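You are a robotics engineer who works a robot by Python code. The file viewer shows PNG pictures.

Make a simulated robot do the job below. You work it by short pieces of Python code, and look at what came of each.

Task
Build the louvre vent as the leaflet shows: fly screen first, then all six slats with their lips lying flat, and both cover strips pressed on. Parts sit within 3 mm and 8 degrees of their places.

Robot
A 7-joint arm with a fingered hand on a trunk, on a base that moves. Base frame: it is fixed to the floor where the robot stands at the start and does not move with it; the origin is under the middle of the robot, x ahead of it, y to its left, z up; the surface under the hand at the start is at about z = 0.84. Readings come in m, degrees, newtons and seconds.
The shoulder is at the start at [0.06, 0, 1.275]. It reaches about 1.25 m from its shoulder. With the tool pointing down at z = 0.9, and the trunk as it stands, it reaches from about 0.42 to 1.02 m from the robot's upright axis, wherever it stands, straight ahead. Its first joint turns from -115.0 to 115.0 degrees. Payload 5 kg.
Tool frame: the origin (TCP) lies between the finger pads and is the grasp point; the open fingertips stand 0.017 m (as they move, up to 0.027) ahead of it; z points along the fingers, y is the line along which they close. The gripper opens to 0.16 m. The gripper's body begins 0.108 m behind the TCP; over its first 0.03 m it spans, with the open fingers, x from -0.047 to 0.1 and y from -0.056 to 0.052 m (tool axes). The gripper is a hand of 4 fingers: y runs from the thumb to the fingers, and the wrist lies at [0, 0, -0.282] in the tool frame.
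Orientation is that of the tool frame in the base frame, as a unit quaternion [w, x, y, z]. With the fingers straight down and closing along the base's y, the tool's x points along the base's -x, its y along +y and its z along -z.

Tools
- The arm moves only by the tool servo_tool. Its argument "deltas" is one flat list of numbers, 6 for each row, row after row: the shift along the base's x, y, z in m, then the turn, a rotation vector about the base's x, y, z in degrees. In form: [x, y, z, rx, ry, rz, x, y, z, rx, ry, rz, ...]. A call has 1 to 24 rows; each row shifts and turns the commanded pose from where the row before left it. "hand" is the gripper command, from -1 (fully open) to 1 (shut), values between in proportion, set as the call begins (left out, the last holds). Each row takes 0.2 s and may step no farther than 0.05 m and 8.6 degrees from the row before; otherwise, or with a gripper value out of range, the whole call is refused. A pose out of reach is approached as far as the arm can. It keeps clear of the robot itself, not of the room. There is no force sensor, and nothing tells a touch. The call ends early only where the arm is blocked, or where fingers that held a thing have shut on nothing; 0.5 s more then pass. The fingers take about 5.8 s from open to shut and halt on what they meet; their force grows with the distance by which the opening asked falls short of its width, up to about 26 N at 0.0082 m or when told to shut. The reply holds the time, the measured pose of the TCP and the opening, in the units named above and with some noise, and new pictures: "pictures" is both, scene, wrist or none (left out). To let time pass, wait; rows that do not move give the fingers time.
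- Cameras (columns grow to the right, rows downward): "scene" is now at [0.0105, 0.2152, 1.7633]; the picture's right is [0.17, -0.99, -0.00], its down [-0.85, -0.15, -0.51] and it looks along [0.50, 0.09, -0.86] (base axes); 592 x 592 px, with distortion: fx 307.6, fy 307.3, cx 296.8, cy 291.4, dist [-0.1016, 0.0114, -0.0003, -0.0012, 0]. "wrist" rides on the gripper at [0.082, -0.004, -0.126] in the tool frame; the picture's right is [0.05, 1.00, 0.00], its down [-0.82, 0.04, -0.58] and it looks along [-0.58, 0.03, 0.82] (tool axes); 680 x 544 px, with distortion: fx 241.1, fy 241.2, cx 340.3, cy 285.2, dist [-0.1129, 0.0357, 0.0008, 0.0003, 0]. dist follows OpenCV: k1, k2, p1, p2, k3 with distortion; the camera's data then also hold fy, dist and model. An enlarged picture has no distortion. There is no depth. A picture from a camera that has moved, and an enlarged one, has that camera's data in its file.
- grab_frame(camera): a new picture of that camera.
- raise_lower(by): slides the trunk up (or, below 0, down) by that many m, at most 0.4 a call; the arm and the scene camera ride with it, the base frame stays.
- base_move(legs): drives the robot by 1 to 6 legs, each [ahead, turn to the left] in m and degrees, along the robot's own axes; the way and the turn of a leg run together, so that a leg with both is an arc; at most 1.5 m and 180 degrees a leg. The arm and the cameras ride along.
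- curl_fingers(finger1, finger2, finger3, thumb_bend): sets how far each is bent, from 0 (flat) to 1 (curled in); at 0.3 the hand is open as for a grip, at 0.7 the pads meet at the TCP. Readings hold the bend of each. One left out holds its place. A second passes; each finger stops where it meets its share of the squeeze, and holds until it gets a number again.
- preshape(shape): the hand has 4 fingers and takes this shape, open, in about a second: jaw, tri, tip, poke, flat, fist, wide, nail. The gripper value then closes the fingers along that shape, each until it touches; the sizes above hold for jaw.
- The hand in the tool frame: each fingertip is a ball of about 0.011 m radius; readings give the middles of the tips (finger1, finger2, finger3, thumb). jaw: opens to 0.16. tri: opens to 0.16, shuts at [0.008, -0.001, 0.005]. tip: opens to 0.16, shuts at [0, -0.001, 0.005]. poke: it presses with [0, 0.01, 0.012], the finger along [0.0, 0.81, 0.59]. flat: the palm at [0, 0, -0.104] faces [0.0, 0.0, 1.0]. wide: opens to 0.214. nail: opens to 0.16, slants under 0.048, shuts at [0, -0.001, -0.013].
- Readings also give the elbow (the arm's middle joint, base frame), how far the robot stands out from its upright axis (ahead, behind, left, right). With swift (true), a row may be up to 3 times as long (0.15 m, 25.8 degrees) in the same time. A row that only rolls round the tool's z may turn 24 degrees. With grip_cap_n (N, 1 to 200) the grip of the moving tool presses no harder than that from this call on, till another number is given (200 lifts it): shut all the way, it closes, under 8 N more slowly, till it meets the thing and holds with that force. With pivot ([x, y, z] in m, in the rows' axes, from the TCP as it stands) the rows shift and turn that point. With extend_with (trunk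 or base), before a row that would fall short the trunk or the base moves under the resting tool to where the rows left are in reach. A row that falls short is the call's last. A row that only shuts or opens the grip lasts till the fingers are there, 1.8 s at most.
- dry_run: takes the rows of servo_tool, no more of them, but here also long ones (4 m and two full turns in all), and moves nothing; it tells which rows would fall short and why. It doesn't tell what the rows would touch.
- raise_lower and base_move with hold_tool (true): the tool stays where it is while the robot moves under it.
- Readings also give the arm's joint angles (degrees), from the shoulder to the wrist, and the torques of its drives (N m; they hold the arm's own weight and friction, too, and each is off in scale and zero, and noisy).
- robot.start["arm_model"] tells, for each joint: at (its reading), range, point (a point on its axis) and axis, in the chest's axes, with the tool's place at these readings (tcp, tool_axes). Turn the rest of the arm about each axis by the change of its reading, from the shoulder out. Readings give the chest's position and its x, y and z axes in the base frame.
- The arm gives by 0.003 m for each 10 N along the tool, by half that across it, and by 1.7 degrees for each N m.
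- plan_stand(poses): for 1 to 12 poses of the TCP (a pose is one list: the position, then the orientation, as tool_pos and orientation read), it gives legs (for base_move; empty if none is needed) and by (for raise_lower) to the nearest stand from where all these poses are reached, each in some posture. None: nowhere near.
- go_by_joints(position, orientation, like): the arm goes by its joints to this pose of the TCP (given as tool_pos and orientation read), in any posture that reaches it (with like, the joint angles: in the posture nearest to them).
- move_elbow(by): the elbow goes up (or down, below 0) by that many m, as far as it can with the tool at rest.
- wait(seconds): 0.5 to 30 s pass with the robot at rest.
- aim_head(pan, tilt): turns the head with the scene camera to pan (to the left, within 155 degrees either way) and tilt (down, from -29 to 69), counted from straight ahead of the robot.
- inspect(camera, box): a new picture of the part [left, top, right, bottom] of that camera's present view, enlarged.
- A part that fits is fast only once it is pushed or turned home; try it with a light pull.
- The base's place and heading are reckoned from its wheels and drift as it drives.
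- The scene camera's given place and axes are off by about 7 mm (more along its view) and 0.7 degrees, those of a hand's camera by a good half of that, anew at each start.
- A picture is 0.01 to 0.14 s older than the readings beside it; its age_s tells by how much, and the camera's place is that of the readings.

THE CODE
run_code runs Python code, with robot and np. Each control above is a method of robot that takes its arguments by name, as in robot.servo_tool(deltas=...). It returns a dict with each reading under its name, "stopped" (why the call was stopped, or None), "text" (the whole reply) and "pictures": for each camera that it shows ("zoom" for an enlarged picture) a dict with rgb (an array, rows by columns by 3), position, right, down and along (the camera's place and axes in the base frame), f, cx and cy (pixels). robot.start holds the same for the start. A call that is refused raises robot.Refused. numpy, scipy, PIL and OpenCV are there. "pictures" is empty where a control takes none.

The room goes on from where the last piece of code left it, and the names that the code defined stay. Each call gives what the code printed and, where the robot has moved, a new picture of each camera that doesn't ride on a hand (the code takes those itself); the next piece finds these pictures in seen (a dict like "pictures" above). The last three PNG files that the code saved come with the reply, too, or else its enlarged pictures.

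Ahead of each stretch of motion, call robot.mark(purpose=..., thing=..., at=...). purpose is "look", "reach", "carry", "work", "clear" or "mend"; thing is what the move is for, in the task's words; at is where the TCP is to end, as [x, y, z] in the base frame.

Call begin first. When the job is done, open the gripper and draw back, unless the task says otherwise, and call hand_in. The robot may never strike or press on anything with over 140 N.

Request:
begin()

```text
The code runs in /workdir/runs/start0.
t: 0.0
tool_pos: [0.6129, -0.2752, 1.1487]
orientation: [0.0, 0.0, 1.0, 0.001]
width: 0.1596
shape: jaw
bend: [0.3, 0.3, 0.3, 0.3]
fingertips: [[0.0299, 0.0903, 0.0069], [0.0003, 0.0904, 0.0073], [-0.0297, 0.0896, 0.0073], [0.0009, -0.0926, 0.0035]]
joint angles: [47.0, 27.0, 26.0, 107.6, -15.2, 48.9, -103.4]
joint torques: [-0.15, -35.5, 3.13, -13.88, 0.09, 0.03, -0.2]
elbow: [0.248, -0.1772, 1.703]
trunk travel left (down, up): [-0.63, 0.36]
robot x, y, heading: [0.0025, 0.0023, -0.0]
stands out: [0.676, 0.31, 0.35, 0.384]
chest position: [-0.0006, 0.0003, 1.2753]
chest axes: [[1.0, 0.0, -0.0001], [0.0, 1.0, 0.0001], [0.0001, -0.0001, 1.0]]
head pan, tilt: [9.8, 59.4]
at 0 s; pictures: scene
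```

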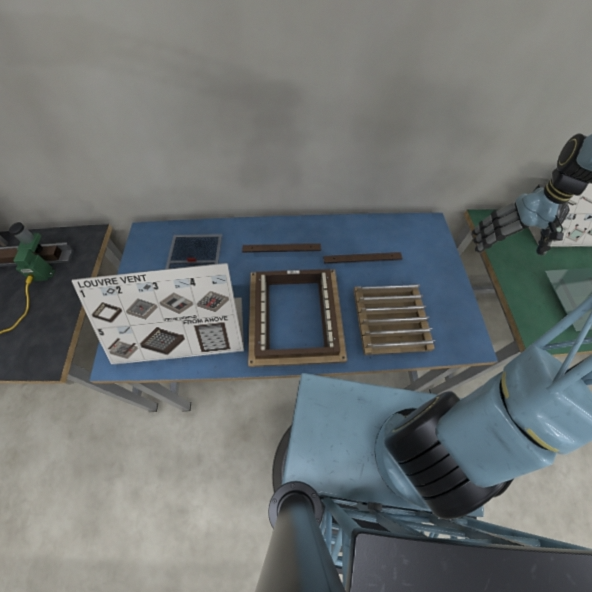

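```python
from PIL import Image
def save(p,name):
    Image.fromarray(np.asarray(p['rgb']).astype(np.uint8)).save(name)
r=robot.inspect(camera='scene',box=[65,230,255,380])
z=r['pictures']['zoom']; print({k:v for k,v in z.items() if k!='rgb'}, z['rgb'].shape)
save(z,'a.png')
r=robot.inspect(camera='scene',box=[235,255,360,380]); save(r['pictures']['zoom'],'b.png')
r=robot.inspect(camera='scene',box=[340,265,450,375]); save(r['pictures']['zoom'],'c.png')
print(robot.start.keys()); print(robot.start['arm_model'])
```

```text
{'position': array([0.0105, 0.2152, 1.7633]), 'right': array([ 1.695e-01, -9.855e-01, -1.000e-04]), 'down': array([-0.8486, -0.1459, -0.5084]), 'along': array([ 0.5011,  0.0862, -0.8611]), 'f': 882.0, 'cx': 711.8, 'cy': 253.3, 'age_s': 0.107} (592, 592, 3)
dict_keys(['stopped', 'text', 't', 'tool_pos', 'orientation', 'width', 'shape', 'bend', 'fingertips', 'joint angles', 'joint torques', 'elbow', 'trunk travel left (down, up)', 'robot x, y, heading', 'stands out', 'chest position', 'chest axes', 'head pan, tilt', 'pictures', 'arm_model'])
{'at': [47.04, 26.95, 26.0, 107.58, -15.25, 48.88, -103.38], 'range': [[-112.0, 112.0], [-18.0, 155.0], [-147.0, 147.0], [2.0, 147.0], [-164.0, 164.0], [-115.0, 115.0], [-172.0, 172.0]], 'point': [[0.0599, 0.0001, -0.0999], [0.0599, 0.0001, 0.0001], [0.1062, -0.0496, 0.1336], [0.2515, -0.1779, 0.4275], [0.3837, -0.221, 0.3619], [0.6134, -0.2755, 0.1559], [0.6134, -0.2755, 0.0859]], 'axis': [[0.0001, -0.0001, -1.0], [0.7318, 0.6815, 0.0], [0.3089, -0.3316, 0.8914], [0.3914, 0.8985, 0.1986], [0.733, -0.174, -0.6576], [0.2314, 0.9729, 0.0005], [0.0003, 0.0004, -1.0]], 'slides': [False, False, False, False, False, False, False], 'tcp': [0.6134, -0.2754, -0.1259], 'tool_axes': [[-1.0, 0.0, -0.0003], [0.0, 1.0, 0.0004], [0.0003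, 0.0004, -1.0]]}
at 0 s; pictures: a.png, b.png, c.png
```

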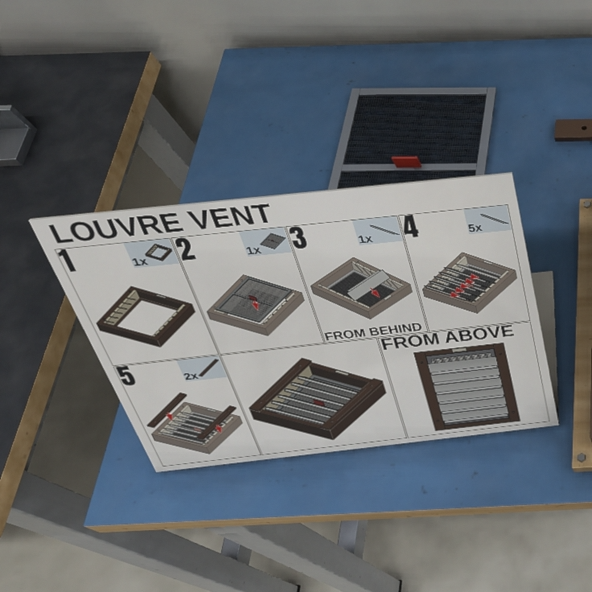

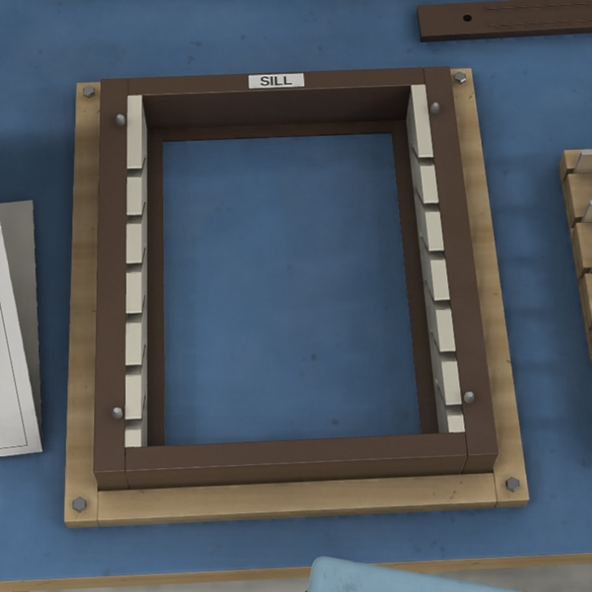

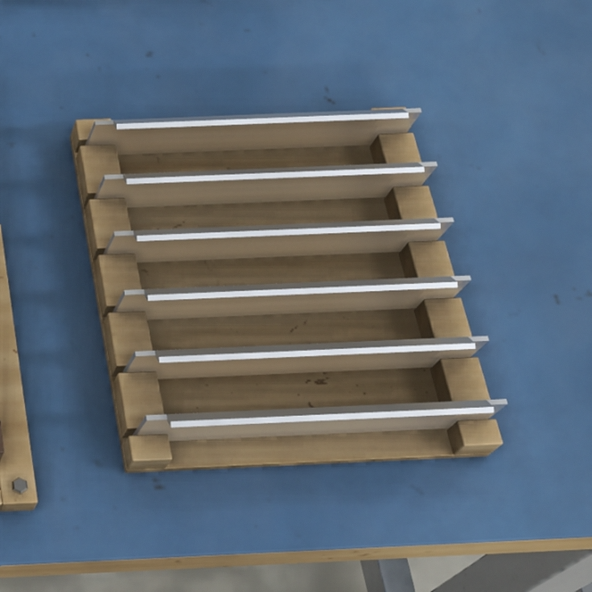

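```python
def zoom(box,name=None,cam='scene'):
    r=robot.inspect(camera=cam,box=box); z=r['pictures']['zoom']
    if name: save(z,name)
    return z
zoom([78,275,168,330],'a.png'); zoom([150,272,235,327],'b.png'); zoom([135,315,245,370],'c.png')
```

```text
at 0 s; pictures: a.png, b.png, c.png
```

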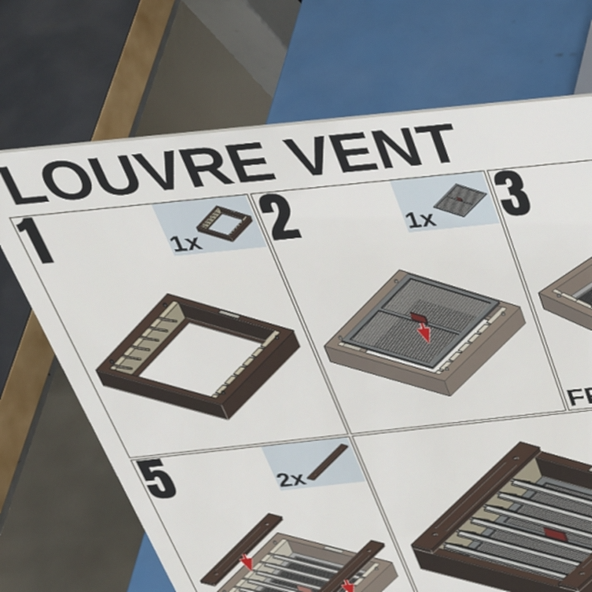

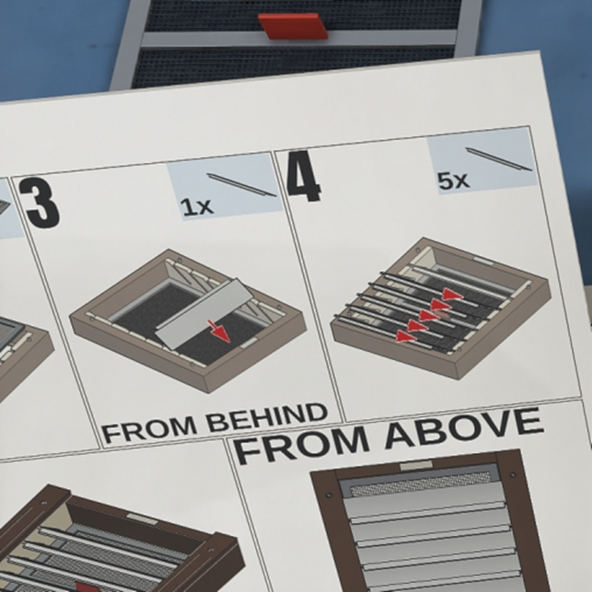

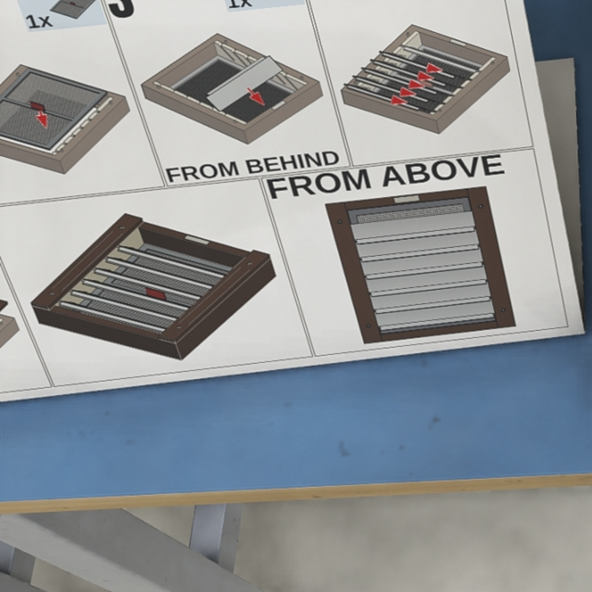

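```python
zoom([157,285,197,320],'a.png'); zoom([194,283,234,318],'b.png'); zoom([138,320,188,360],'c.png')
```

```text
at 0 s; pictures: a.png, b.png, c.png
```

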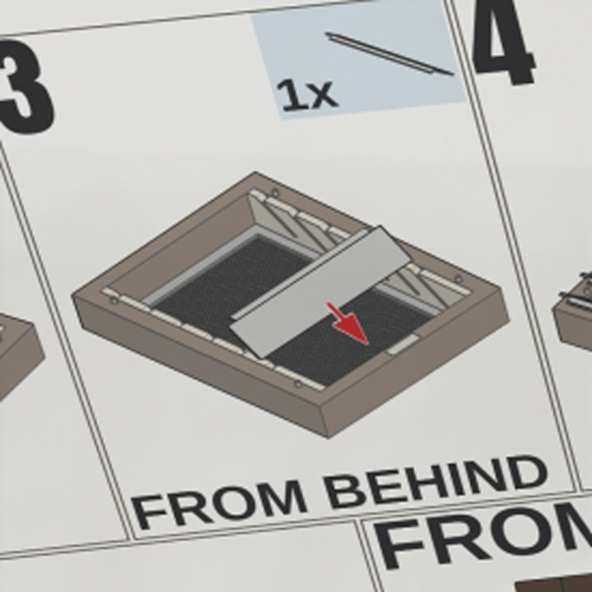

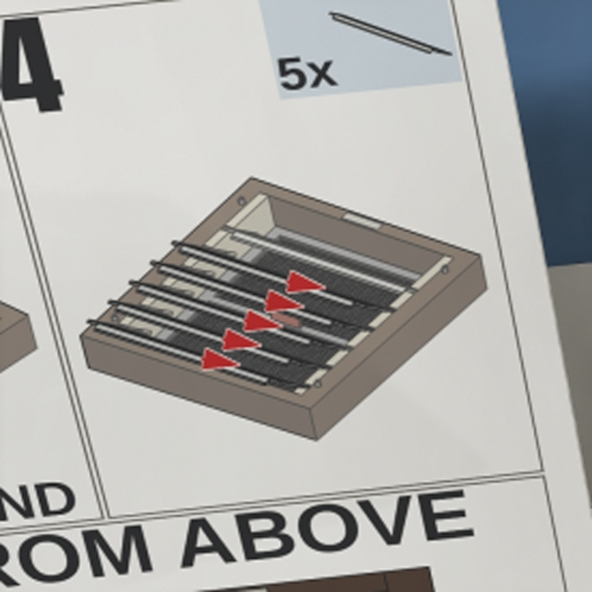

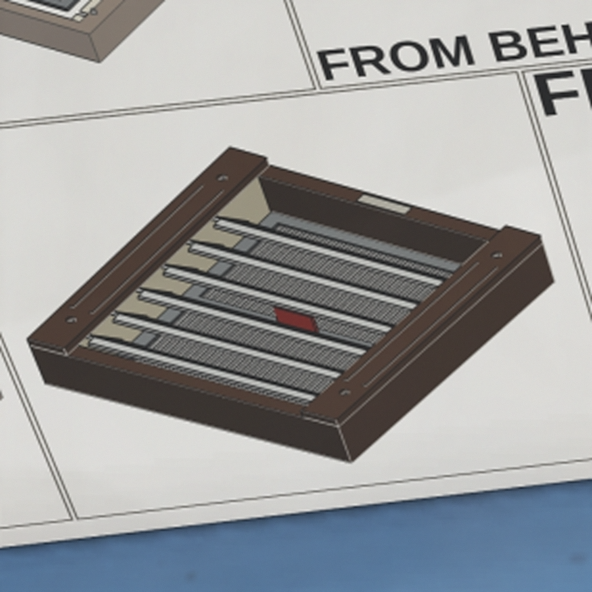

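```python
zoom([190,317,235,357],'a.png'); zoom([100,325,145,365],'b.png'); zoom([88,295,128,328],'c.png')
```

```text
at 0 s; pictures: a.png, b.png, c.png
```

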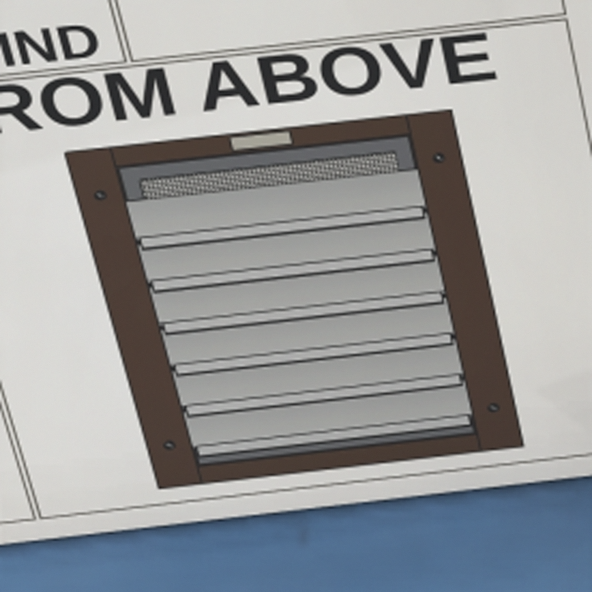

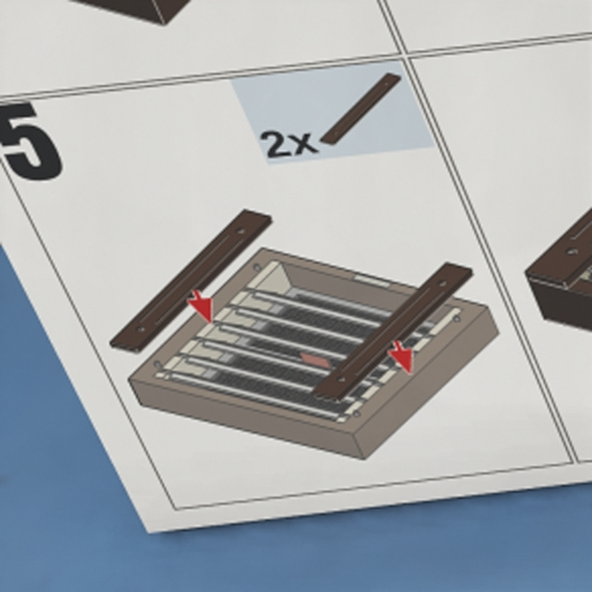

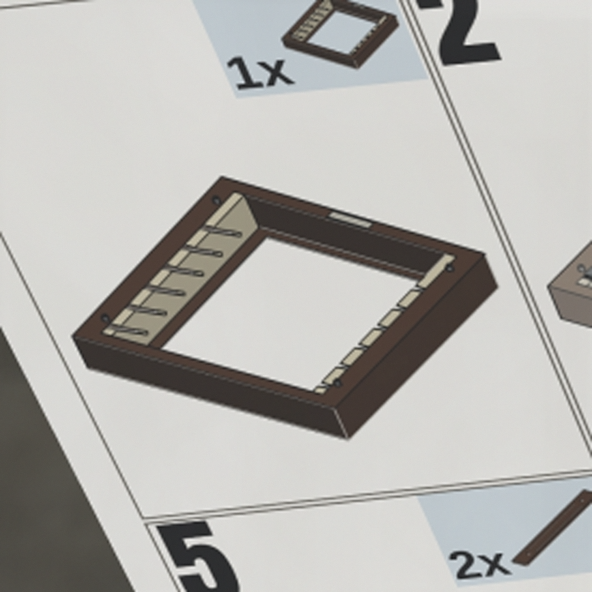

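```python
zoom([248,268,293,313],'a.png'); zoom([305,266,350,311],'b.png'); zoom([305,315,355,365],'c.png')
```

```text
at 0 s; pictures: a.png, b.png, c.png
```

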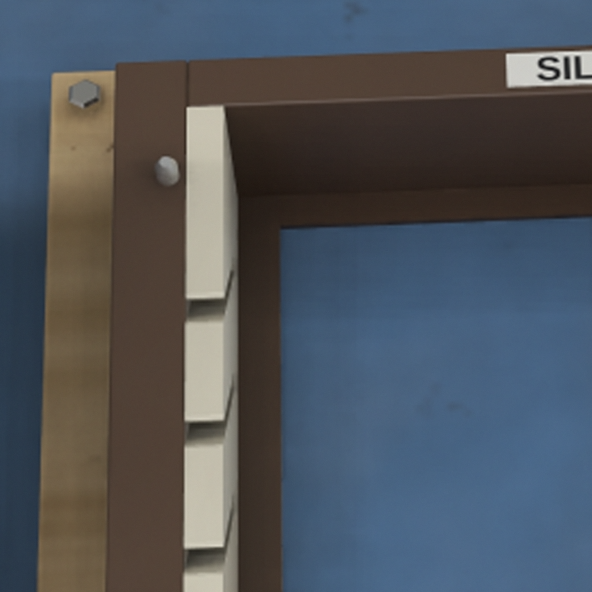

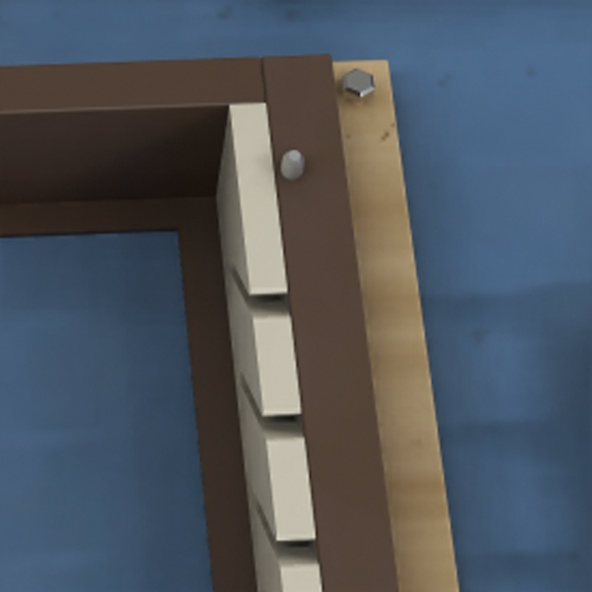

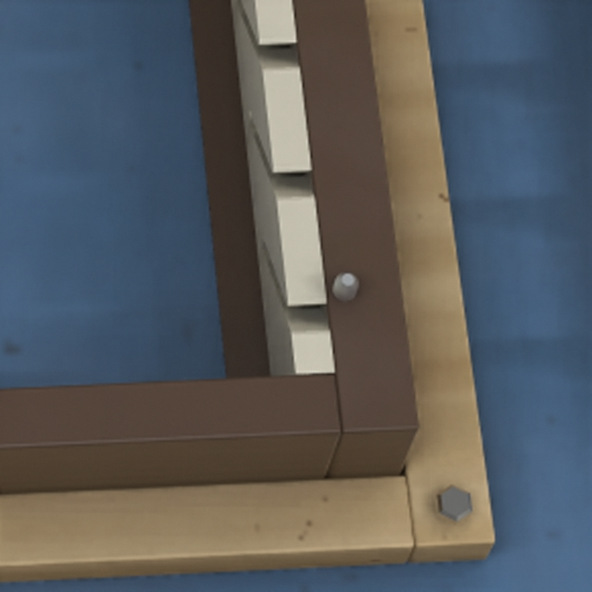

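```python
zoom([350,280,390,320],'a.png'); zoom([400,315,440,355],'b.png'); zoom([355,320,395,360],'c.png')
```

```text
at 0 s; pictures: a.png, b.png, c.png
```

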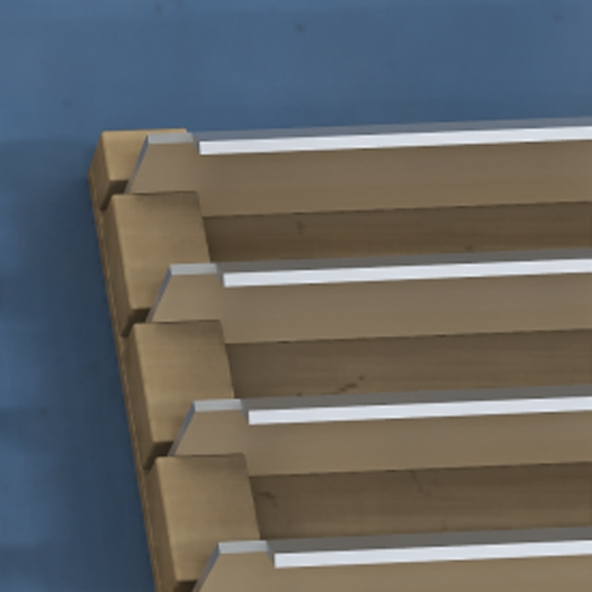

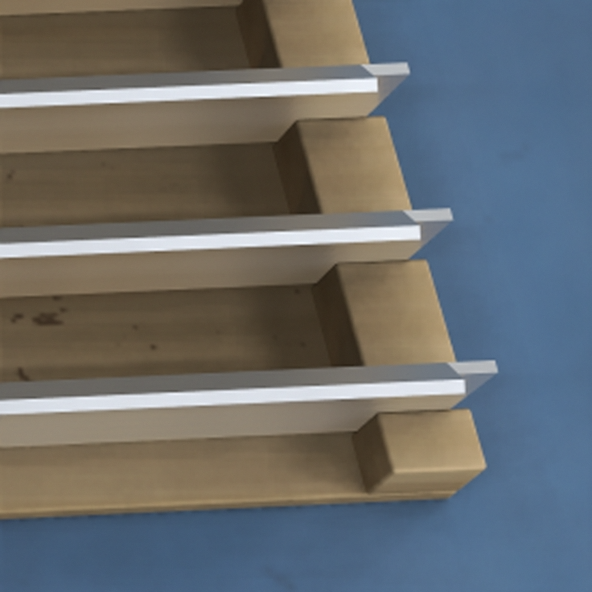

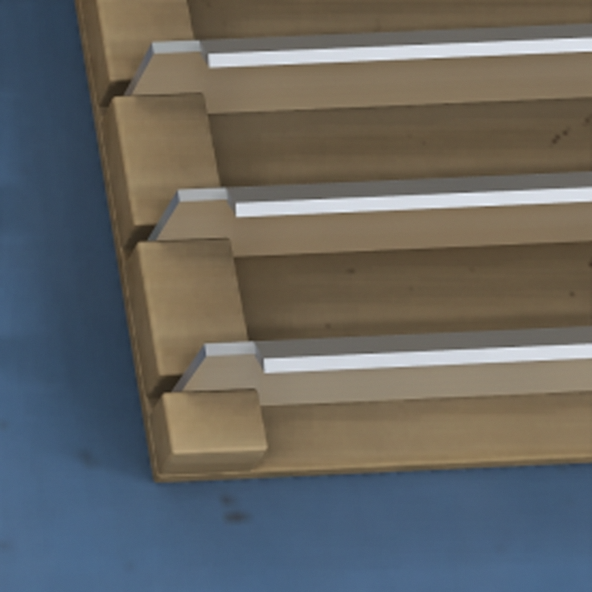

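```python
zoom([160,220,230,290],'a.png'); zoom([238,210,326,298],'b.png'); zoom([318,215,408,305],'c.png')
```

```text
at 0 s; pictures: a.png, b.png, c.png
```

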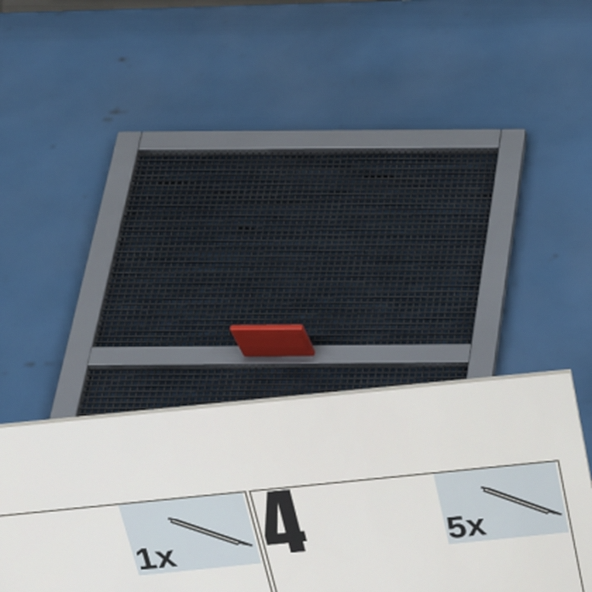

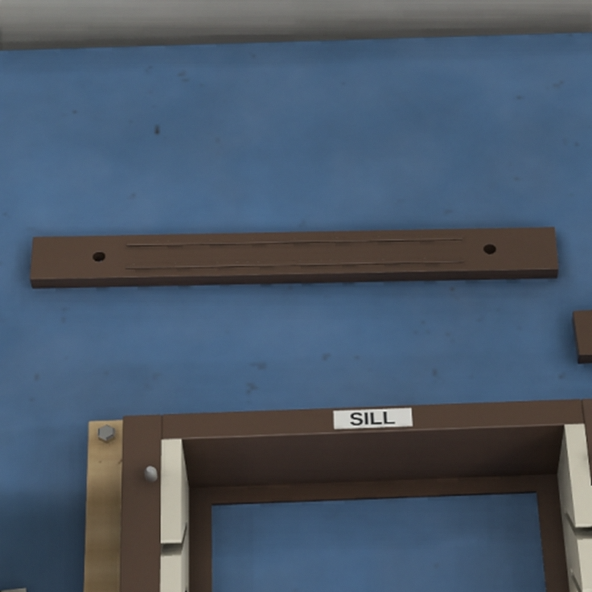

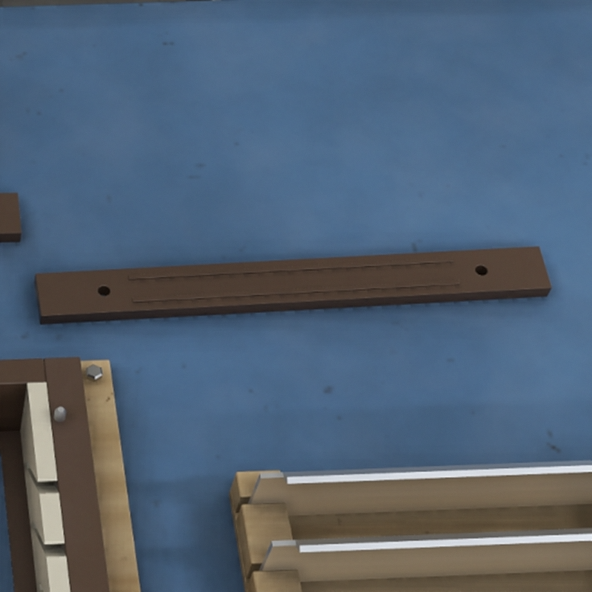

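```python
import cv2
from scipy.spatial.transform import Rotation as Rot
np.set_printoptions(precision=4,suppress=True,linewidth=160)
print({k:v for k,v in robot.start['pictures']['scene'].items() if k!='rgb'})
def camR(p): return np.array([p['right'],p['down'],p['along']]).T
def Kof(p):
    return np.array([[p['f'],0,p['cx']],[0,p.get('fy',p['f']),p['cy']],[0,0,1.]])
def ray(p,u,v):
    if p.get('dist') is not None:
        q=cv2.undistortPoints(np.array([[[u,v]]],float),Kof(p),np.array(p['dist'],float))[0,0]
    else:
        q=np.array([(u-p['cx'])/p['f'],(v-p['cy'])/p.get('fy',p['f'])])
    d=camR(p)@np.array([q[0],q[1],1.]); return np.array(p['position']),d/np.linalg.norm(d)
def onz(p,u,v,z):
    o,d=ray(p,u,v); return o+d*(z-o[2])/d[2]
def proj(p,P):
    P=np.atleast_2d(np.array(P,float)); c=(P-np.array(p['position']))@camR(p)
    dist=np.array(p['dist'],float) if p.get('dist') is not None else np.zeros(5)
    return cv2.projectPoints(c,np.zeros(3),np.zeros(3),Kof(p),dist)[0][:,0]
S=robot.start['pictures']['scene']
for n,(u,v) in dict(tFL=(91,381),tFR=(497,361),tBL=(133,222),tBR=(441,212)).items(): print(n,onz(S,u,v,0.84))
zf=zoom([235,255,360,380])
for n,(u,v,z) in dict(inBL=(163,141,.845),inBR=(392,133,.845),jigFL=(65,527,.84),jigFR=(528,505,.84),oBL=(101,79,.89),oBR=(449,67,.89),oFL=(94,472,.89),oFR=(497,454,.89)).items(): print(n,onz(zf,u,v,z))
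r=robot.grab_frame(camera='wrist'); W=r['pictures']['wrist']; print({k:v for k,v in W.items() if k!='rgb'}); save(W,'a.png')
```

```text
{'position': array([0.0105, 0.2152, 1.7633]), 'right': array([ 0.1695, -0.9855, -0.0001]), 'down': array([-0.8486, -0.1459, -0.5084]), 'along': array([ 0.5011,  0.0862, -0.8611]), 'f': 307.6, 'cx': 296.8, 'cy': 291.4, 'fy': 307.3, 'dist': array([-0.1016,  0.0114, -0.0003, -0.0012,  0.    ]), 'model': 'radial', 'age_s': 0.107}
tFL [0.1187 0.8846 0.84  ]
tFR [ 0.4001 -0.3732  0.84  ]
tBL [0.7642 1.0395 0.84  ]
tBR [ 1.0403 -0.2327  0.84  ]
inBL [0.5545 0.4071 0.845 ]
inBR [0.5907 0.2385 0.845 ]
jigFL [0.2579 0.4076 0.84  ]
jigFR [0.3235 0.112  0.84  ]
oBL [0.5724 0.4539 0.89  ]
oBR [0.6263 0.2037 0.89  ]
oFL [0.2816 0.388  0.89  ]
oFR [0.3362 0.1398 0.89  ]
{'position': array([ 0.5318, -0.2779,  1.2747]), 'right': array([-0.053 ,  0.9986,  0.0025]), 'down': array([0.815 , 0.0418, 0.5779]), 'along': array([ 0.577 ,  0.0328, -0.8161]), 'f': 241.1, 'cx': 340.3, 'cy': 285.2, 'fy': 241.2, 'dist': array([-0.1129,  0.0357,  0.0008,  0.0003,  0.    ]), 'model': 'radial', 'age_s': 0.13}
at 0 s; pictures: a.png
```

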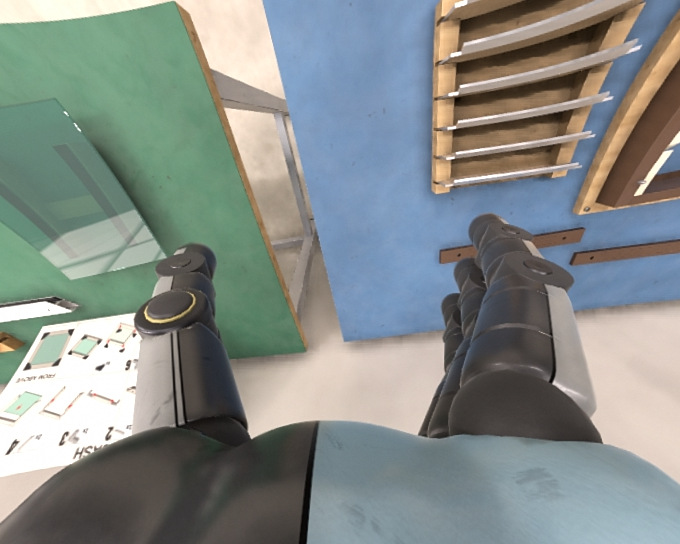

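```python
w1=zoom([420,90,540,210],'a.png','wrist'); w2=zoom([540,100,680,240],'b.png','wrist'); zh=zoom([460,130,592,262],'c.png')
print({k:v for k,v in w1.items() if k!='rgb'}, w1['rgb'].shape)
print(onz(S,302,375,1.15),onz(S,302,375,1.1))
```

```text
{'position': array([ 0.5318, -0.2779,  1.2747]), 'right': array([-0.053 ,  0.9986,  0.0025]), 'down': array([0.815 , 0.0418, 0.5779]), 'along': array([ 0.577 ,  0.0328, -0.8161]), 'f': 954.3, 'cx': -255.6, 'cy': 850.0, 'age_s': 0.13} (545, 680, 3)
[0.1768 0.2332 1.15  ] [0.1904 0.2346 1.1   ]
at 0 s; pictures: a.png, b.png, c.png
```

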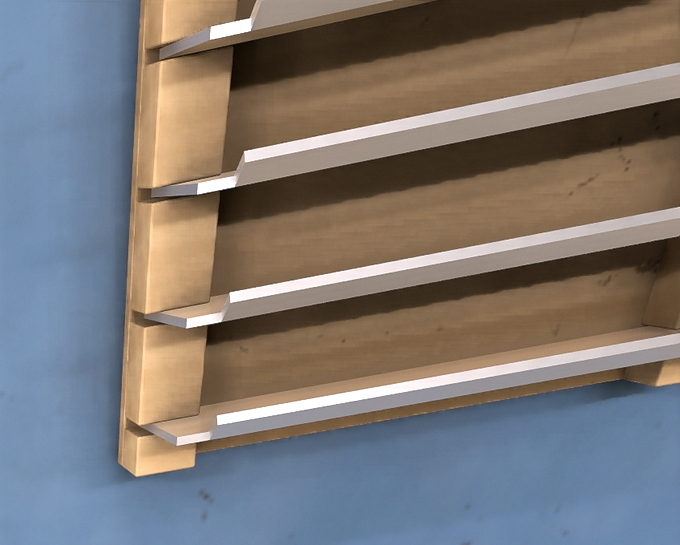

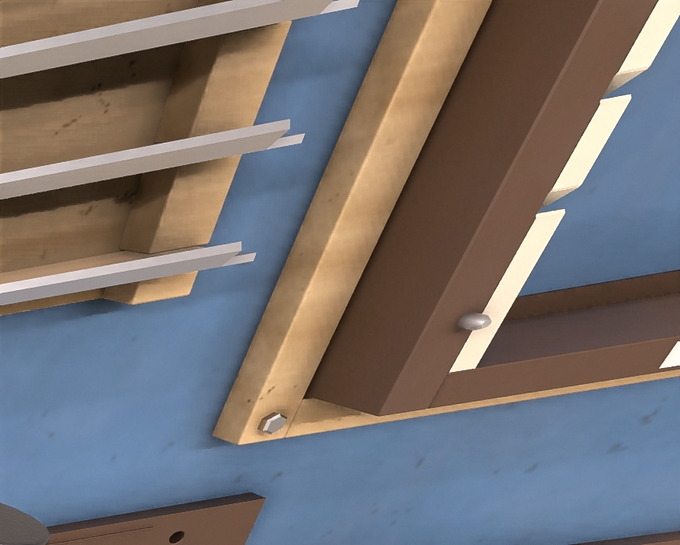

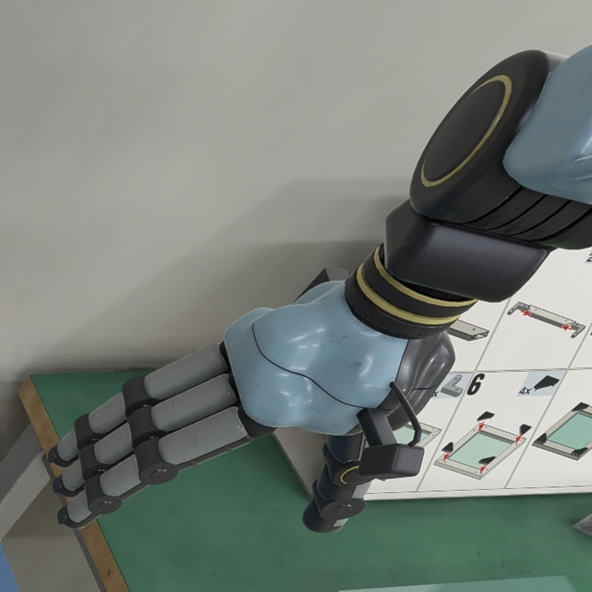

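```python
def tri(obs):
    A=np.zeros((3,3));b=np.zeros(3);rs=[]
    for p,u,v in obs:
        o,d=ray(p,u,v);M=np.eye(3)-np.outer(d,d);A+=M;b+=M@o;rs.append((o,d))
    P=np.linalg.solve(A,b)
    return P,[round(1000*float(np.linalg.norm(np.cross(P-o,d))),2) for o,d in rs]
zr=zoom([340,265,450,375]); zb=zoom([305,266,350,311]); zs2=zoom([318,215,408,305]); zs1=zoom([238,210,326,298]); zsc=zoom([160,220,230,290])
print('frame BR top',tri([(w2,381,415),(zb,331,55)]))
print('bolt',tri([(w2,275,424),(zb,359,82)]))
print('jig corner top',tri([(w2,240,444),(zb,388,61)]))
print('white BR',tri([(w2,449,372),(zb,266,103)]))
print('strip hole',tri([(w2,177,537),(zs2,104,291)]))
print('slat1 right top',tri([(w1,177,441),(zr,421,110)]))
print('slat1 left top',tri([(w2,255,257),(zr,95,122)]))
print('slat1 lip right',tri([(w1,217,424),(zr,408,113)]))
print('table BR',tri([(W,345,341),(S,441,212)]))
print('speck',tri([(w1,205,497),(zr,329,100)]))
```

```text
frame BR top (array([0.6193, 0.202 , 0.8924]), [5.04, 5.04])
bolt (array([0.633 , 0.1925, 0.8614]), [5.22, 5.22])
jig corner top (array([0.6439, 0.1851, 0.8586]), [5.07, 5.07])
white BR (array([0.6004, 0.2178, 0.8922]), [5.14, 5.14])
strip hole (array([0.696 , 0.1933, 0.8513]), [5.43, 5.43])
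slat1 right top (array([ 0.6087, -0.1068,  0.892 ]), [4.12, 4.12])
slat1 left top (array([0.5618, 0.1014, 0.8935]), [4.76, 4.76])
slat1 lip right (array([ 0.601 , -0.0964,  0.8977]), [4.12, 4.12])
table BR (array([ 1.0451, -0.2367,  0.8267]), [6.73, 6.73])
speck (array([ 0.6417, -0.0637,  0.8397]), [4.68, 4.68])
at 0 s; pictures: 030_zoom.png, 031_zoom.png, 032_zoom.png
```

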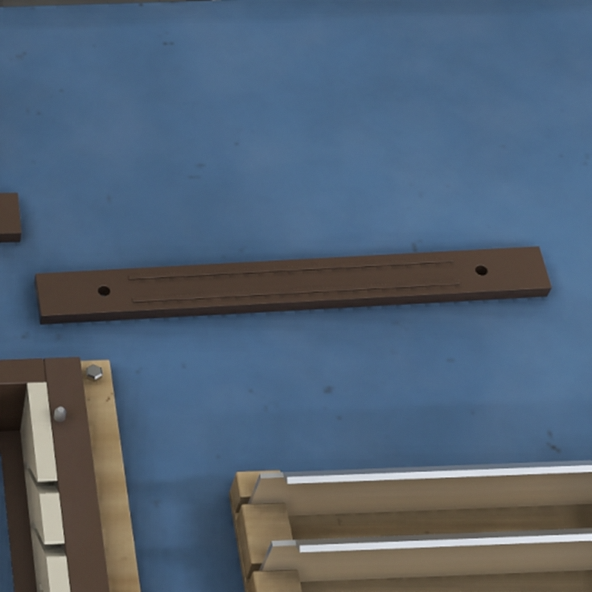

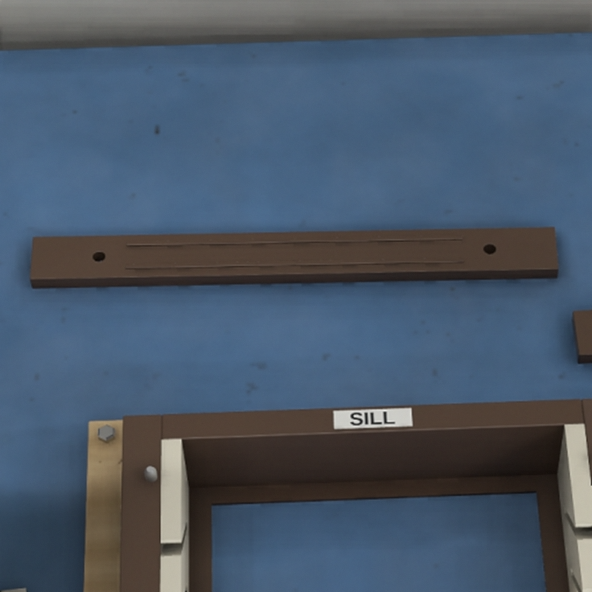

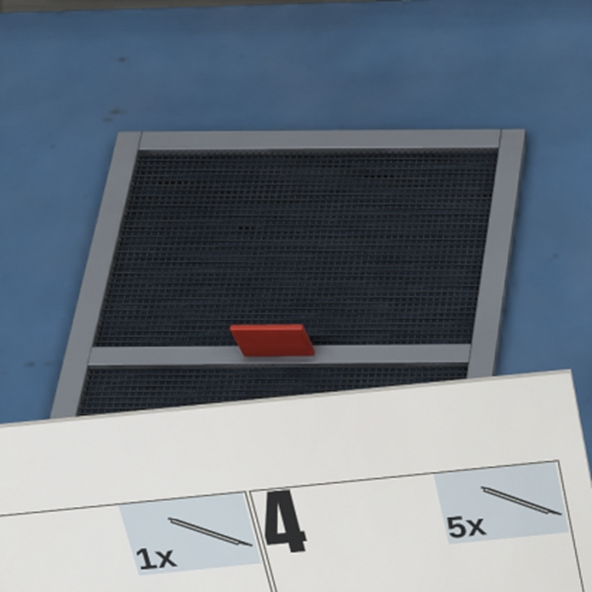

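```python
th=np.radians(12.5); U=np.array([np.cos(th),np.sin(th),0]); V=np.array([-np.sin(th),np.cos(th),0]); Z=np.array([0,0,1.])
def uv(P): return np.array([P@U,P@V,P[2]])
for n,(u,v,z) in dict(oBL=(101,79,.892),oBR=(449,67,.892),oFL=(94,472,.892),oFR=(497,454,.892),iBL=(142,95,.892),iBR=(411,85,.892),iFL=(141,447,.892),iFR=(449,433,.892),pBL=(121,121,.892),pBR=(435,109,.892),pFL=(118,414,.892),pFR=(469,399,.892)).items(): print(n,uv(onz(zf,u,v,z)))
for n,(u,v,z) in dict(sBL=(119,132,.845),sBR=(525,129,.845),tabL=(245,356,.845),tabR=(314,355,.845),tabLt=(231,327,.865),tabRt=(303,326,.865)).items(): print(n,onz(zsc,u,v,z),uv(onz(zsc,u,v,z)))
for n,(p,u,v) in dict(a1=(zs1,99,256),a2=(zs1,490,249),aBL=(zs1,33,237),aFL=(zs1,30,280),aBR=(zs1,555,227),aFR=(zs1,559,269),b1=(zs2,104,291),b2=(zs2,482,271),bBL=(zs2,36,274),bFL=(zs2,41,316),bBR=(zs2,540,247),bFR=(zs2,551,288)).items(): print(n,uv(onz(p,u,v,.85)))
for n,(u,v) in dict(s1L=(95,122),s1R=(421,110),s2L=(104,177),s6L=(147,417),s6R=(507,402)).items(): print(n,uv(onz(zr,u,v,.892)))
# leaflet: bottom edge on the table, top edge such that sides are perpendicular to the bottom edge
a=onz(S,111,364,.845); b=onz(S,243,351,.845); print('leaf bottom',a,b,np.linalg.norm(a-b))
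for z in (.9,.95,1.0,1.05):
    c=onz(S,72,279,z); d=onz(S,227,263,z); print(z,c,d,np.linalg.norm(c-d),(c-a)@(b-a),(d-b)@(b-a))
```

```text
oBL [0.6557 0.319  0.892 ]
oBR [0.6541 0.0637 0.892 ]
oFL [0.3582 0.3176 0.892 ]
oFR [0.3578 0.064  0.892 ]
iBL [0.6402 0.289  0.892 ]
iBR [0.6396 0.093  0.892 ]
iFL [0.3731 0.2883 0.892 ]
iFR [0.3731 0.0928 0.892 ]
pBL [0.6185 0.304  0.892 ]
pBR [0.618  0.0776 0.892 ]
pFL [0.3959 0.3031 0.892 ]
pFR [0.3953 0.0776 0.892 ]
sBL [0.7186 0.833  0.845 ] [0.8819 0.6577 0.845 ]
sBR [0.7535 0.6411 0.845 ] [0.8744 0.4628 0.845 ]
tabL [0.6022 0.727  0.845 ] [0.7453 0.5794 0.845 ]
tabR [0.6081 0.6964 0.845 ] [0.7444 0.5482 0.845 ]
tabLt [0.6035 0.7276 0.865 ] [0.7467 0.5797 0.865 ]
tabRt [0.6095 0.6961 0.865 ] [0.7457 0.5477 0.865 ]
a1 [0.7949 0.3405 0.85  ]
a2 [0.7893 0.1191 0.85  ]
aBL [0.8104 0.3784 0.85  ]
aFL [0.7796 0.3788 0.85  ]
aBR [0.8034 0.0809 0.85  ]
aFR [0.7731 0.0813 0.85  ]
b1 [0.7291 0.0378 0.85  ]
b2 [ 0.7329 -0.1821  0.85  ]
bBL [0.7431 0.0757 0.85  ]
bFL [0.7132 0.0756 0.85  ]
bBR [ 0.7485 -0.2195  0.85  ]
bFR [ 0.7189 -0.2192  0.85  ]
s1L [ 0.5767 -0.0224  0.892 ]
s1R [ 0.5757 -0.2356  0.892 ]
s2L [ 0.5359 -0.022   0.892 ]
s6L [ 0.3754 -0.0225  0.892 ]
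s6R [ 0.3745 -0.2346  0.892 ]
leaf bottom [0.1824 0.8402 0.845 ] [0.3027 0.4362 0.845 ] 0.42152729568568076
0.9 [0.4283 1.0932 0.9   ] [0.5847 0.5595 0.9   ] 0.5561227088836135 -0.07259997534687175 -0.015866584135781885
0.95 [0.4041 1.0423 0.95  ] [0.5514 0.5395 0.95  ] 0.5239135863952771 -0.05496832093657357 -0.011811823749529467
1.0 [0.3799 0.9915 1.    ] [0.5182 0.5196 1.    ] 0.49170446390694095 -0.0373366665262754 -0.007757063363276966
1.05 [0.3557 0.9406 1.05  ] [0.4849 0.4997 1.05  ] 0.4594953414186047 -0.019705012115977225 -0.0037023029770245045
at 0 s; pictures: none, as the robot has not moved
```

```python
def Pw(u,v,z): return u*U+v*V+z*Z
def Rtool(yaw=12.5,tilt=0.):
    a=np.radians(yaw); u=np.array([np.cos(a),np.sin(a),0]); v=np.array([-np.sin(a),np.cos(a),0]); t=np.radians(tilt)
    z=u*np.sin(t)-Z*np.cos(t); y=u*np.cos(t)+Z*np.sin(t)
    return np.array([np.cross(y,z),y,z]).T
def q_of(R):
    q=Rot.from_matrix(R).as_quat(); return [float(q[3]),float(q[0]),float(q[1]),float(q[2])]
def R_of(q): return Rot.from_quat([q[1],q[2],q[3],q[0]]).as_matrix()
def pose(P,R): return [float(x) for x in P]+q_of(R)
PS=dict(scr=pose(Pw(.745,.563,.862),Rtool(10.3)),scrp=pose(Pw(.507,.191,.865),Rtool()),
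 s1=pose(Pw(.577,-.129,.885),Rtool()),s6=pose(Pw(.372,-.129,.885),Rtool()),s6u=pose(Pw(.372,-.129,.96),Rtool()),
 i1=pose(Pw(.575,.191,.90),Rtool(12.5,45)),i6=pose(Pw(.375,.191,.90),Rtool(12.5,45)),i6p=pose(Pw(.34,.191,.94),Rtool(12.5,45)),
 a=pose(Pw(.79,.23,.86),Rtool()),b=pose(Pw(.73,-.07,.86),Rtool()),ap=pose(Pw(.507,.304,.91),Rtool(-77.5)),bp=pose(Pw(.507,.078,.91),Rtool(-77.5)),pp=pose(Pw(.395,.078,.91),Rtool(-77.5)))
for k,p in PS.items():
    r=robot.plan_stand(poses=[p]); print(k,r['text'])
ks=[k for k in PS if k!='s1']
print(robot.plan_stand(poses=[PS[k] for k in ks])['text'])
print(robot.plan_stand(poses=[PS[k] for k in PS if k!='scr'])['text'])
```

```text
scr legs: [[0.0, 26.6], [0.1677, 0.0], [0.0, -26.6]]
by: 0.0
scrp legs: []
by: 0.0
s1 legs: []
by: 0.0
s6 legs: []
by: 0.1
s6u legs: []
by: 0.1
i1 legs: []
by: 0.0
i6 legs: []
by: 0.1
i6p legs: []
by: 0.2
a legs: []
by: -0.1
b legs: []
by: 0.0
ap legs: []
by: 0.0
bp legs: []
by: 0.0
pp legs: []
by: 0.0
legs: [[0.0, 45.0], [0.1061, 0.0], [0.0, -45.0]]
by: 0.2
legs: [[0.0, 45.0], [0.1061, 0.0], [0.0, -45.0]]
by: 0.2
at 0 s; pictures: scene
```

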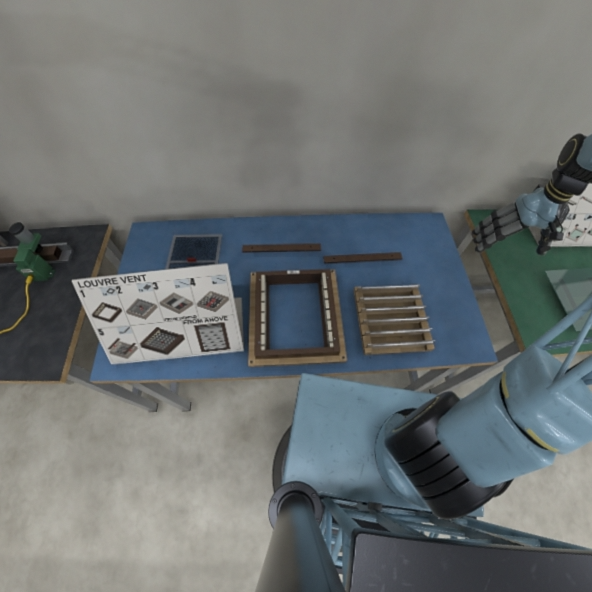

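```python
cur=robot.start
def rows_between(P0,R0,P1,R1):
    rv=Rot.from_matrix(R1@R0.T).as_rotvec(degrees=True)
    return list(map(float,np.r_[np.array(P1)-np.array(P0),rv]))
def dry(wps,P0=None,R0=None):
    P0=np.array(cur['tool_pos']) if P0 is None else P0; R0=R_of(cur['orientation']) if R0 is None else R0
    d=[]
    for P,R in wps:
        d+=rows_between(P0,R0,P,R); P0,R0=P,R
    return robot.dry_run(deltas=d)['text']
print(dry([(Pw(.62,0,1.12),Rtool(50)),(Pw(.72,.25,1.1),Rtool(12.5)),(Pw(.745,.563,1.0),Rtool(10.3)),(Pw(.745,.563,.862),Rtool(10.3))]))
print('--');print(dry([(Pw(.62,0,1.12),Rtool(50)),(Pw(.79,.23,1.0),Rtool(12.5)),(Pw(.79,.23,.855),Rtool(12.5))]))
print('--');print(dry([(Pw(.577,-.129,1.0),Rtool()),(Pw(.577,-.129,.885),Rtool()),(Pw(.577,-.129,.96),Rtool()),(Pw(.54,.191,.95),Rtool(12.5,45)),(Pw(.575,.191,.90),Rtool(12.5,45))]))
print('--');print(dry([(Pw(.372,-.129,1.0),Rtool()),(Pw(.372,-.129,.885),Rtool()),(Pw(.372,-.129,.96),Rtool()),(Pw(.34,.191,.95),Rtool(12.5,45)),(Pw(.375,.191,.90),Rtool(12.5,45))]))
```

```text
every row is in reach
fingertips at the last pose, as now bent (base frame): [[0.689, 0.756, 0.855], [0.695, 0.727, 0.855], [0.7, 0.697, 0.855], [0.516, 0.694, 0.859]]
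--
every row is in reach
fingertips at the last pose, as now bent (base frame): [[0.803, 0.444, 0.848], [0.81, 0.415, 0.848], [0.816, 0.385, 0.848], [0.632, 0.375, 0.852]]
--
every row is in reach
fingertips at the last pose, as now bent (base frame): [[0.581, 0.355, 0.959], [0.588, 0.326, 0.959], [0.594, 0.296, 0.959], [0.46, 0.297, 0.833]]
--
would fall short: row 1, 2, 3, 4, 5 (row 1: joint 4 at its end (1 is at the shoulder); short by 0.03 m and 6.0 degrees; the last pose is in reach with the trunk moved by 0.1 m; with extend_with the robot looks for a place from which the rows are in reach)
fingertips at the last pose, as now bent (base frame): [[0.386, 0.312, 0.959], [0.392, 0.282, 0.959], [0.399, 0.253, 0.959], [0.265, 0.254, 0.833]]
at 0 s; pictures: scene
```

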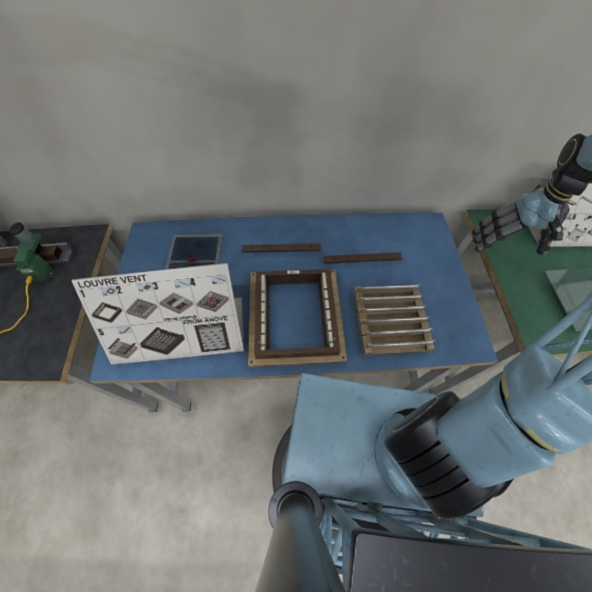

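```python
import time, pickle
VIEWS={}
def mosaic(name,cam='wrist',boxes=None):
    if boxes is None:
        if cam=='wrist': boxes=[[x,y,x+140,y+112] for y in (0,108,216,324) for x in (0,135,270,405,540)]
    T=[]
    for b in boxes:
        T.append(robot.inspect(camera=cam,box=[int(t) for t in b])['pictures']['zoom'])
    full=robot.grab_frame(camera=cam)['pictures'][cam]
    VIEWS[name]=dict(cam=cam,tiles=T,full=full,pos=np.array(full['position']),R=orth(camR(full)))
    return VIEWS[name]
def orth(M):
    a,_,b=np.linalg.svd(M); return a@b
t0=time.time(); mosaic('w0'); print(time.time()-t0)
mosaic('s0','scene',[[x,y,x+90,y+90] for y in (205,290) for x in (65,150,235,320,405)])
print([ (t['position'],t['f']) for t in VIEWS['w0']['tiles']][:6])
save(VIEWS['w0']['tiles'][11],'a.png')
```

```text
18.453751802444458
[(array([ 0.5318, -0.2779,  1.2747]), 1054.5), (array([ 0.5318, -0.2779,  1.2747]), 1018.2), (array([ 0.5318, -0.2779,  1.2747]), 1005.8), (array([ 0.5318, -0.2779,  1.2747]), 1018.2), (array([ 0.5318, -0.2779,  1.2747]), 1054.5), (array([ 0.5318, -0.2779,  1.2747]), 1054.5)]
at 0 s; pictures: a.png
```

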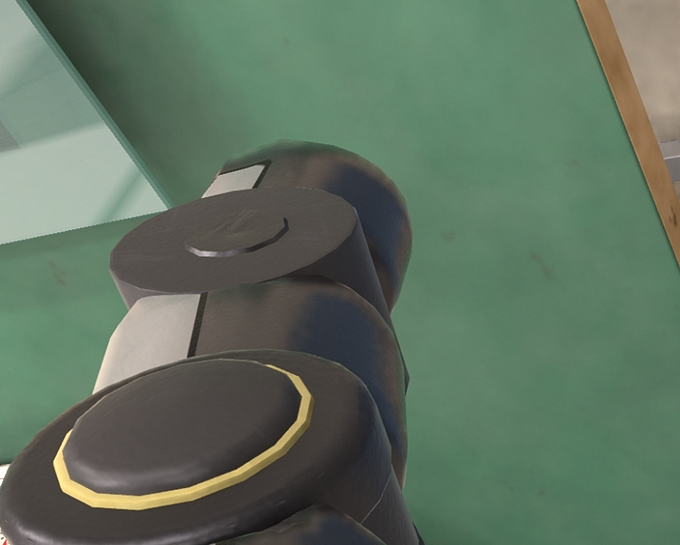

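```python
from scipy.spatial.transform import Slerp
from scipy.ndimage import gaussian_filter1d
CMD=dict(P=np.array([0.6129,-0.2752,1.1490]),R=R_of([0,0,1,0]))
LOG=[]
def handv(w): return float(np.clip(1-2*w/0.16,-1,1))
def plan(wps,step=0.035,astep=6.5,ease=True,blend=0.0):
    # wps: list of (P,R); returns list of poses, one for each row
    Ps=[CMD['P']]+[np.array(w[0],float) for w in wps]; Rs=[CMD['R']]+[w[1] for w in wps]
    L=[0]
    for i in range(len(wps)):
        st=wps[i][2] if len(wps[i])>2 else step
        L.append(L[-1]+max(np.linalg.norm(Ps[i+1]-Ps[i])/st,np.degrees(Rot.from_matrix(Rs[i+1]@Rs[i].T).magnitude())/astep,1e-4))
    L=np.array(L); T=L[-1]
    if ease and T>2.5:
        n=int(np.ceil(T+1.0)); w=np.ones(n); w[0]=w[-1]=0.5
    else:
        n=max(1,int(np.ceil(T-1e-6))); w=np.ones(n)
    s=np.minimum(np.cumsum(w)/w.sum()*T,T)
    sl=Slerp(L,Rot.from_matrix(np.array(Rs))); Ps=np.array(Ps)
    f=lambda t: np.array([np.interp(t,L,Ps[:,k]) for k in range(3)])
    out=[]
    for t in s:
        b=min(blend,t,T-t)
        P=np.mean([f(t+d) for d in np.linspace(-b,b,9)],0) if b>0 else f(t)
        out.append((P,sl(t).as_matrix()))
    return out
def deltas_of(poses):
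    P0,R0=CMD['P'],CMD['R']; d=[]
    for P,R in poses:
        d+=[round(x,6) for x in rows_between(P0,R0,P,R)]; P0,R0=P,R
    return d
def report(r):
    P=np.array(r['tool_pos']);R=R_of(r['orientation'])
    print('t',r['t'],'stopped',r['stopped'],'uv',uv(P),'err mm',np.round(uv(P-CMD['P'])*1000,1),'rot err',np.round(uv(Rot.from_matrix(R@CMD['R'].T).as_rotvec(degrees=True)),2),'w',r['width'])
def move(wps,w=None,hand=None,hold=0,cap=None,**kw):
    global cur
    poses=plan(wps,**kw) if wps else []
    last=poses[-1] if poses else (CMD['P'],CMD['R'])
    poses+= [last]*hold
    assert len(poses)<=24,len(poses)
    a=dict(deltas=deltas_of(poses))
    if w is not None: a['hand']=handv(w)
    if hand is not None: a['hand']=hand
    if cap is not None: a['grip_cap_n']=cap
    r=robot.servo_tool(**a); cur=r
    CMD['P'],CMD['R']=last[0].copy(),last[1].copy()
    report(r); LOG.append((dict(CMD),{k:v for k,v in r.items() if k!='pictures'}))
    if r['stopped']: print(r['text'])
    return r
robot.mark(purpose='reach',thing='fly screen',at=[float(x) for x in Pw(.745,.563,.865)])
r=move([(Pw(.60,-.11,1.08),Rtool(50))],w=0.12)
print(r['text'])
v=mosaic('w1'); v['cmd']=dict(CMD); v['read']=cur; save(v['full'],'a.png')
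```

```text
t 2.5 stopped None uv [ 0.6006 -0.1093  1.0807] err mm [0.6 0.7 0.7] rot err [-0.32 -0.07 -0.13] w 0.1189
t: 2.5
tool_pos: [0.61, 0.0233, 1.0807]
orientation: [0.002, 0.343, 0.939, -0.002]
width: 0.1189
shape: jaw
bend: [0.4, 0.4, 0.4, 0.41]
fingertips: [[0.0297, 0.0699, 0.0069], [0.0005, 0.0703, 0.0077], [-0.03, 0.0704, 0.0072], [-0.0004, -0.0727, 0.0047]]
joint angles: [11.8, 25.5, 17.1, 119.8, -12.8, 36.4, -35.7]
joint torques: [0.08, -32.32, 1.54, -11.32, 0.22, -0.13, -0.31]
elbow: [0.3071, -0.037, 1.7091]
joints allow a turn about the tool's z of: [280.0, -180.0]
trunk travel left (down, up): [-0.63, 0.36]
robot x, y, heading: [0.0025, 0.0023, -0.0]
stands out: [0.702, 0.31, 0.35, 0.35]
chest position: [-0.0008, 0.0006, 1.2753]
chest axes: [[1.0, -0.0001, 0.0001], [0.0001, 1.0, -0.0002], [-0.0001, 0.0002, 1.0]]
head pan, tilt: [9.8, 59.4]
at 2 s; pictures: scene, a.png
```

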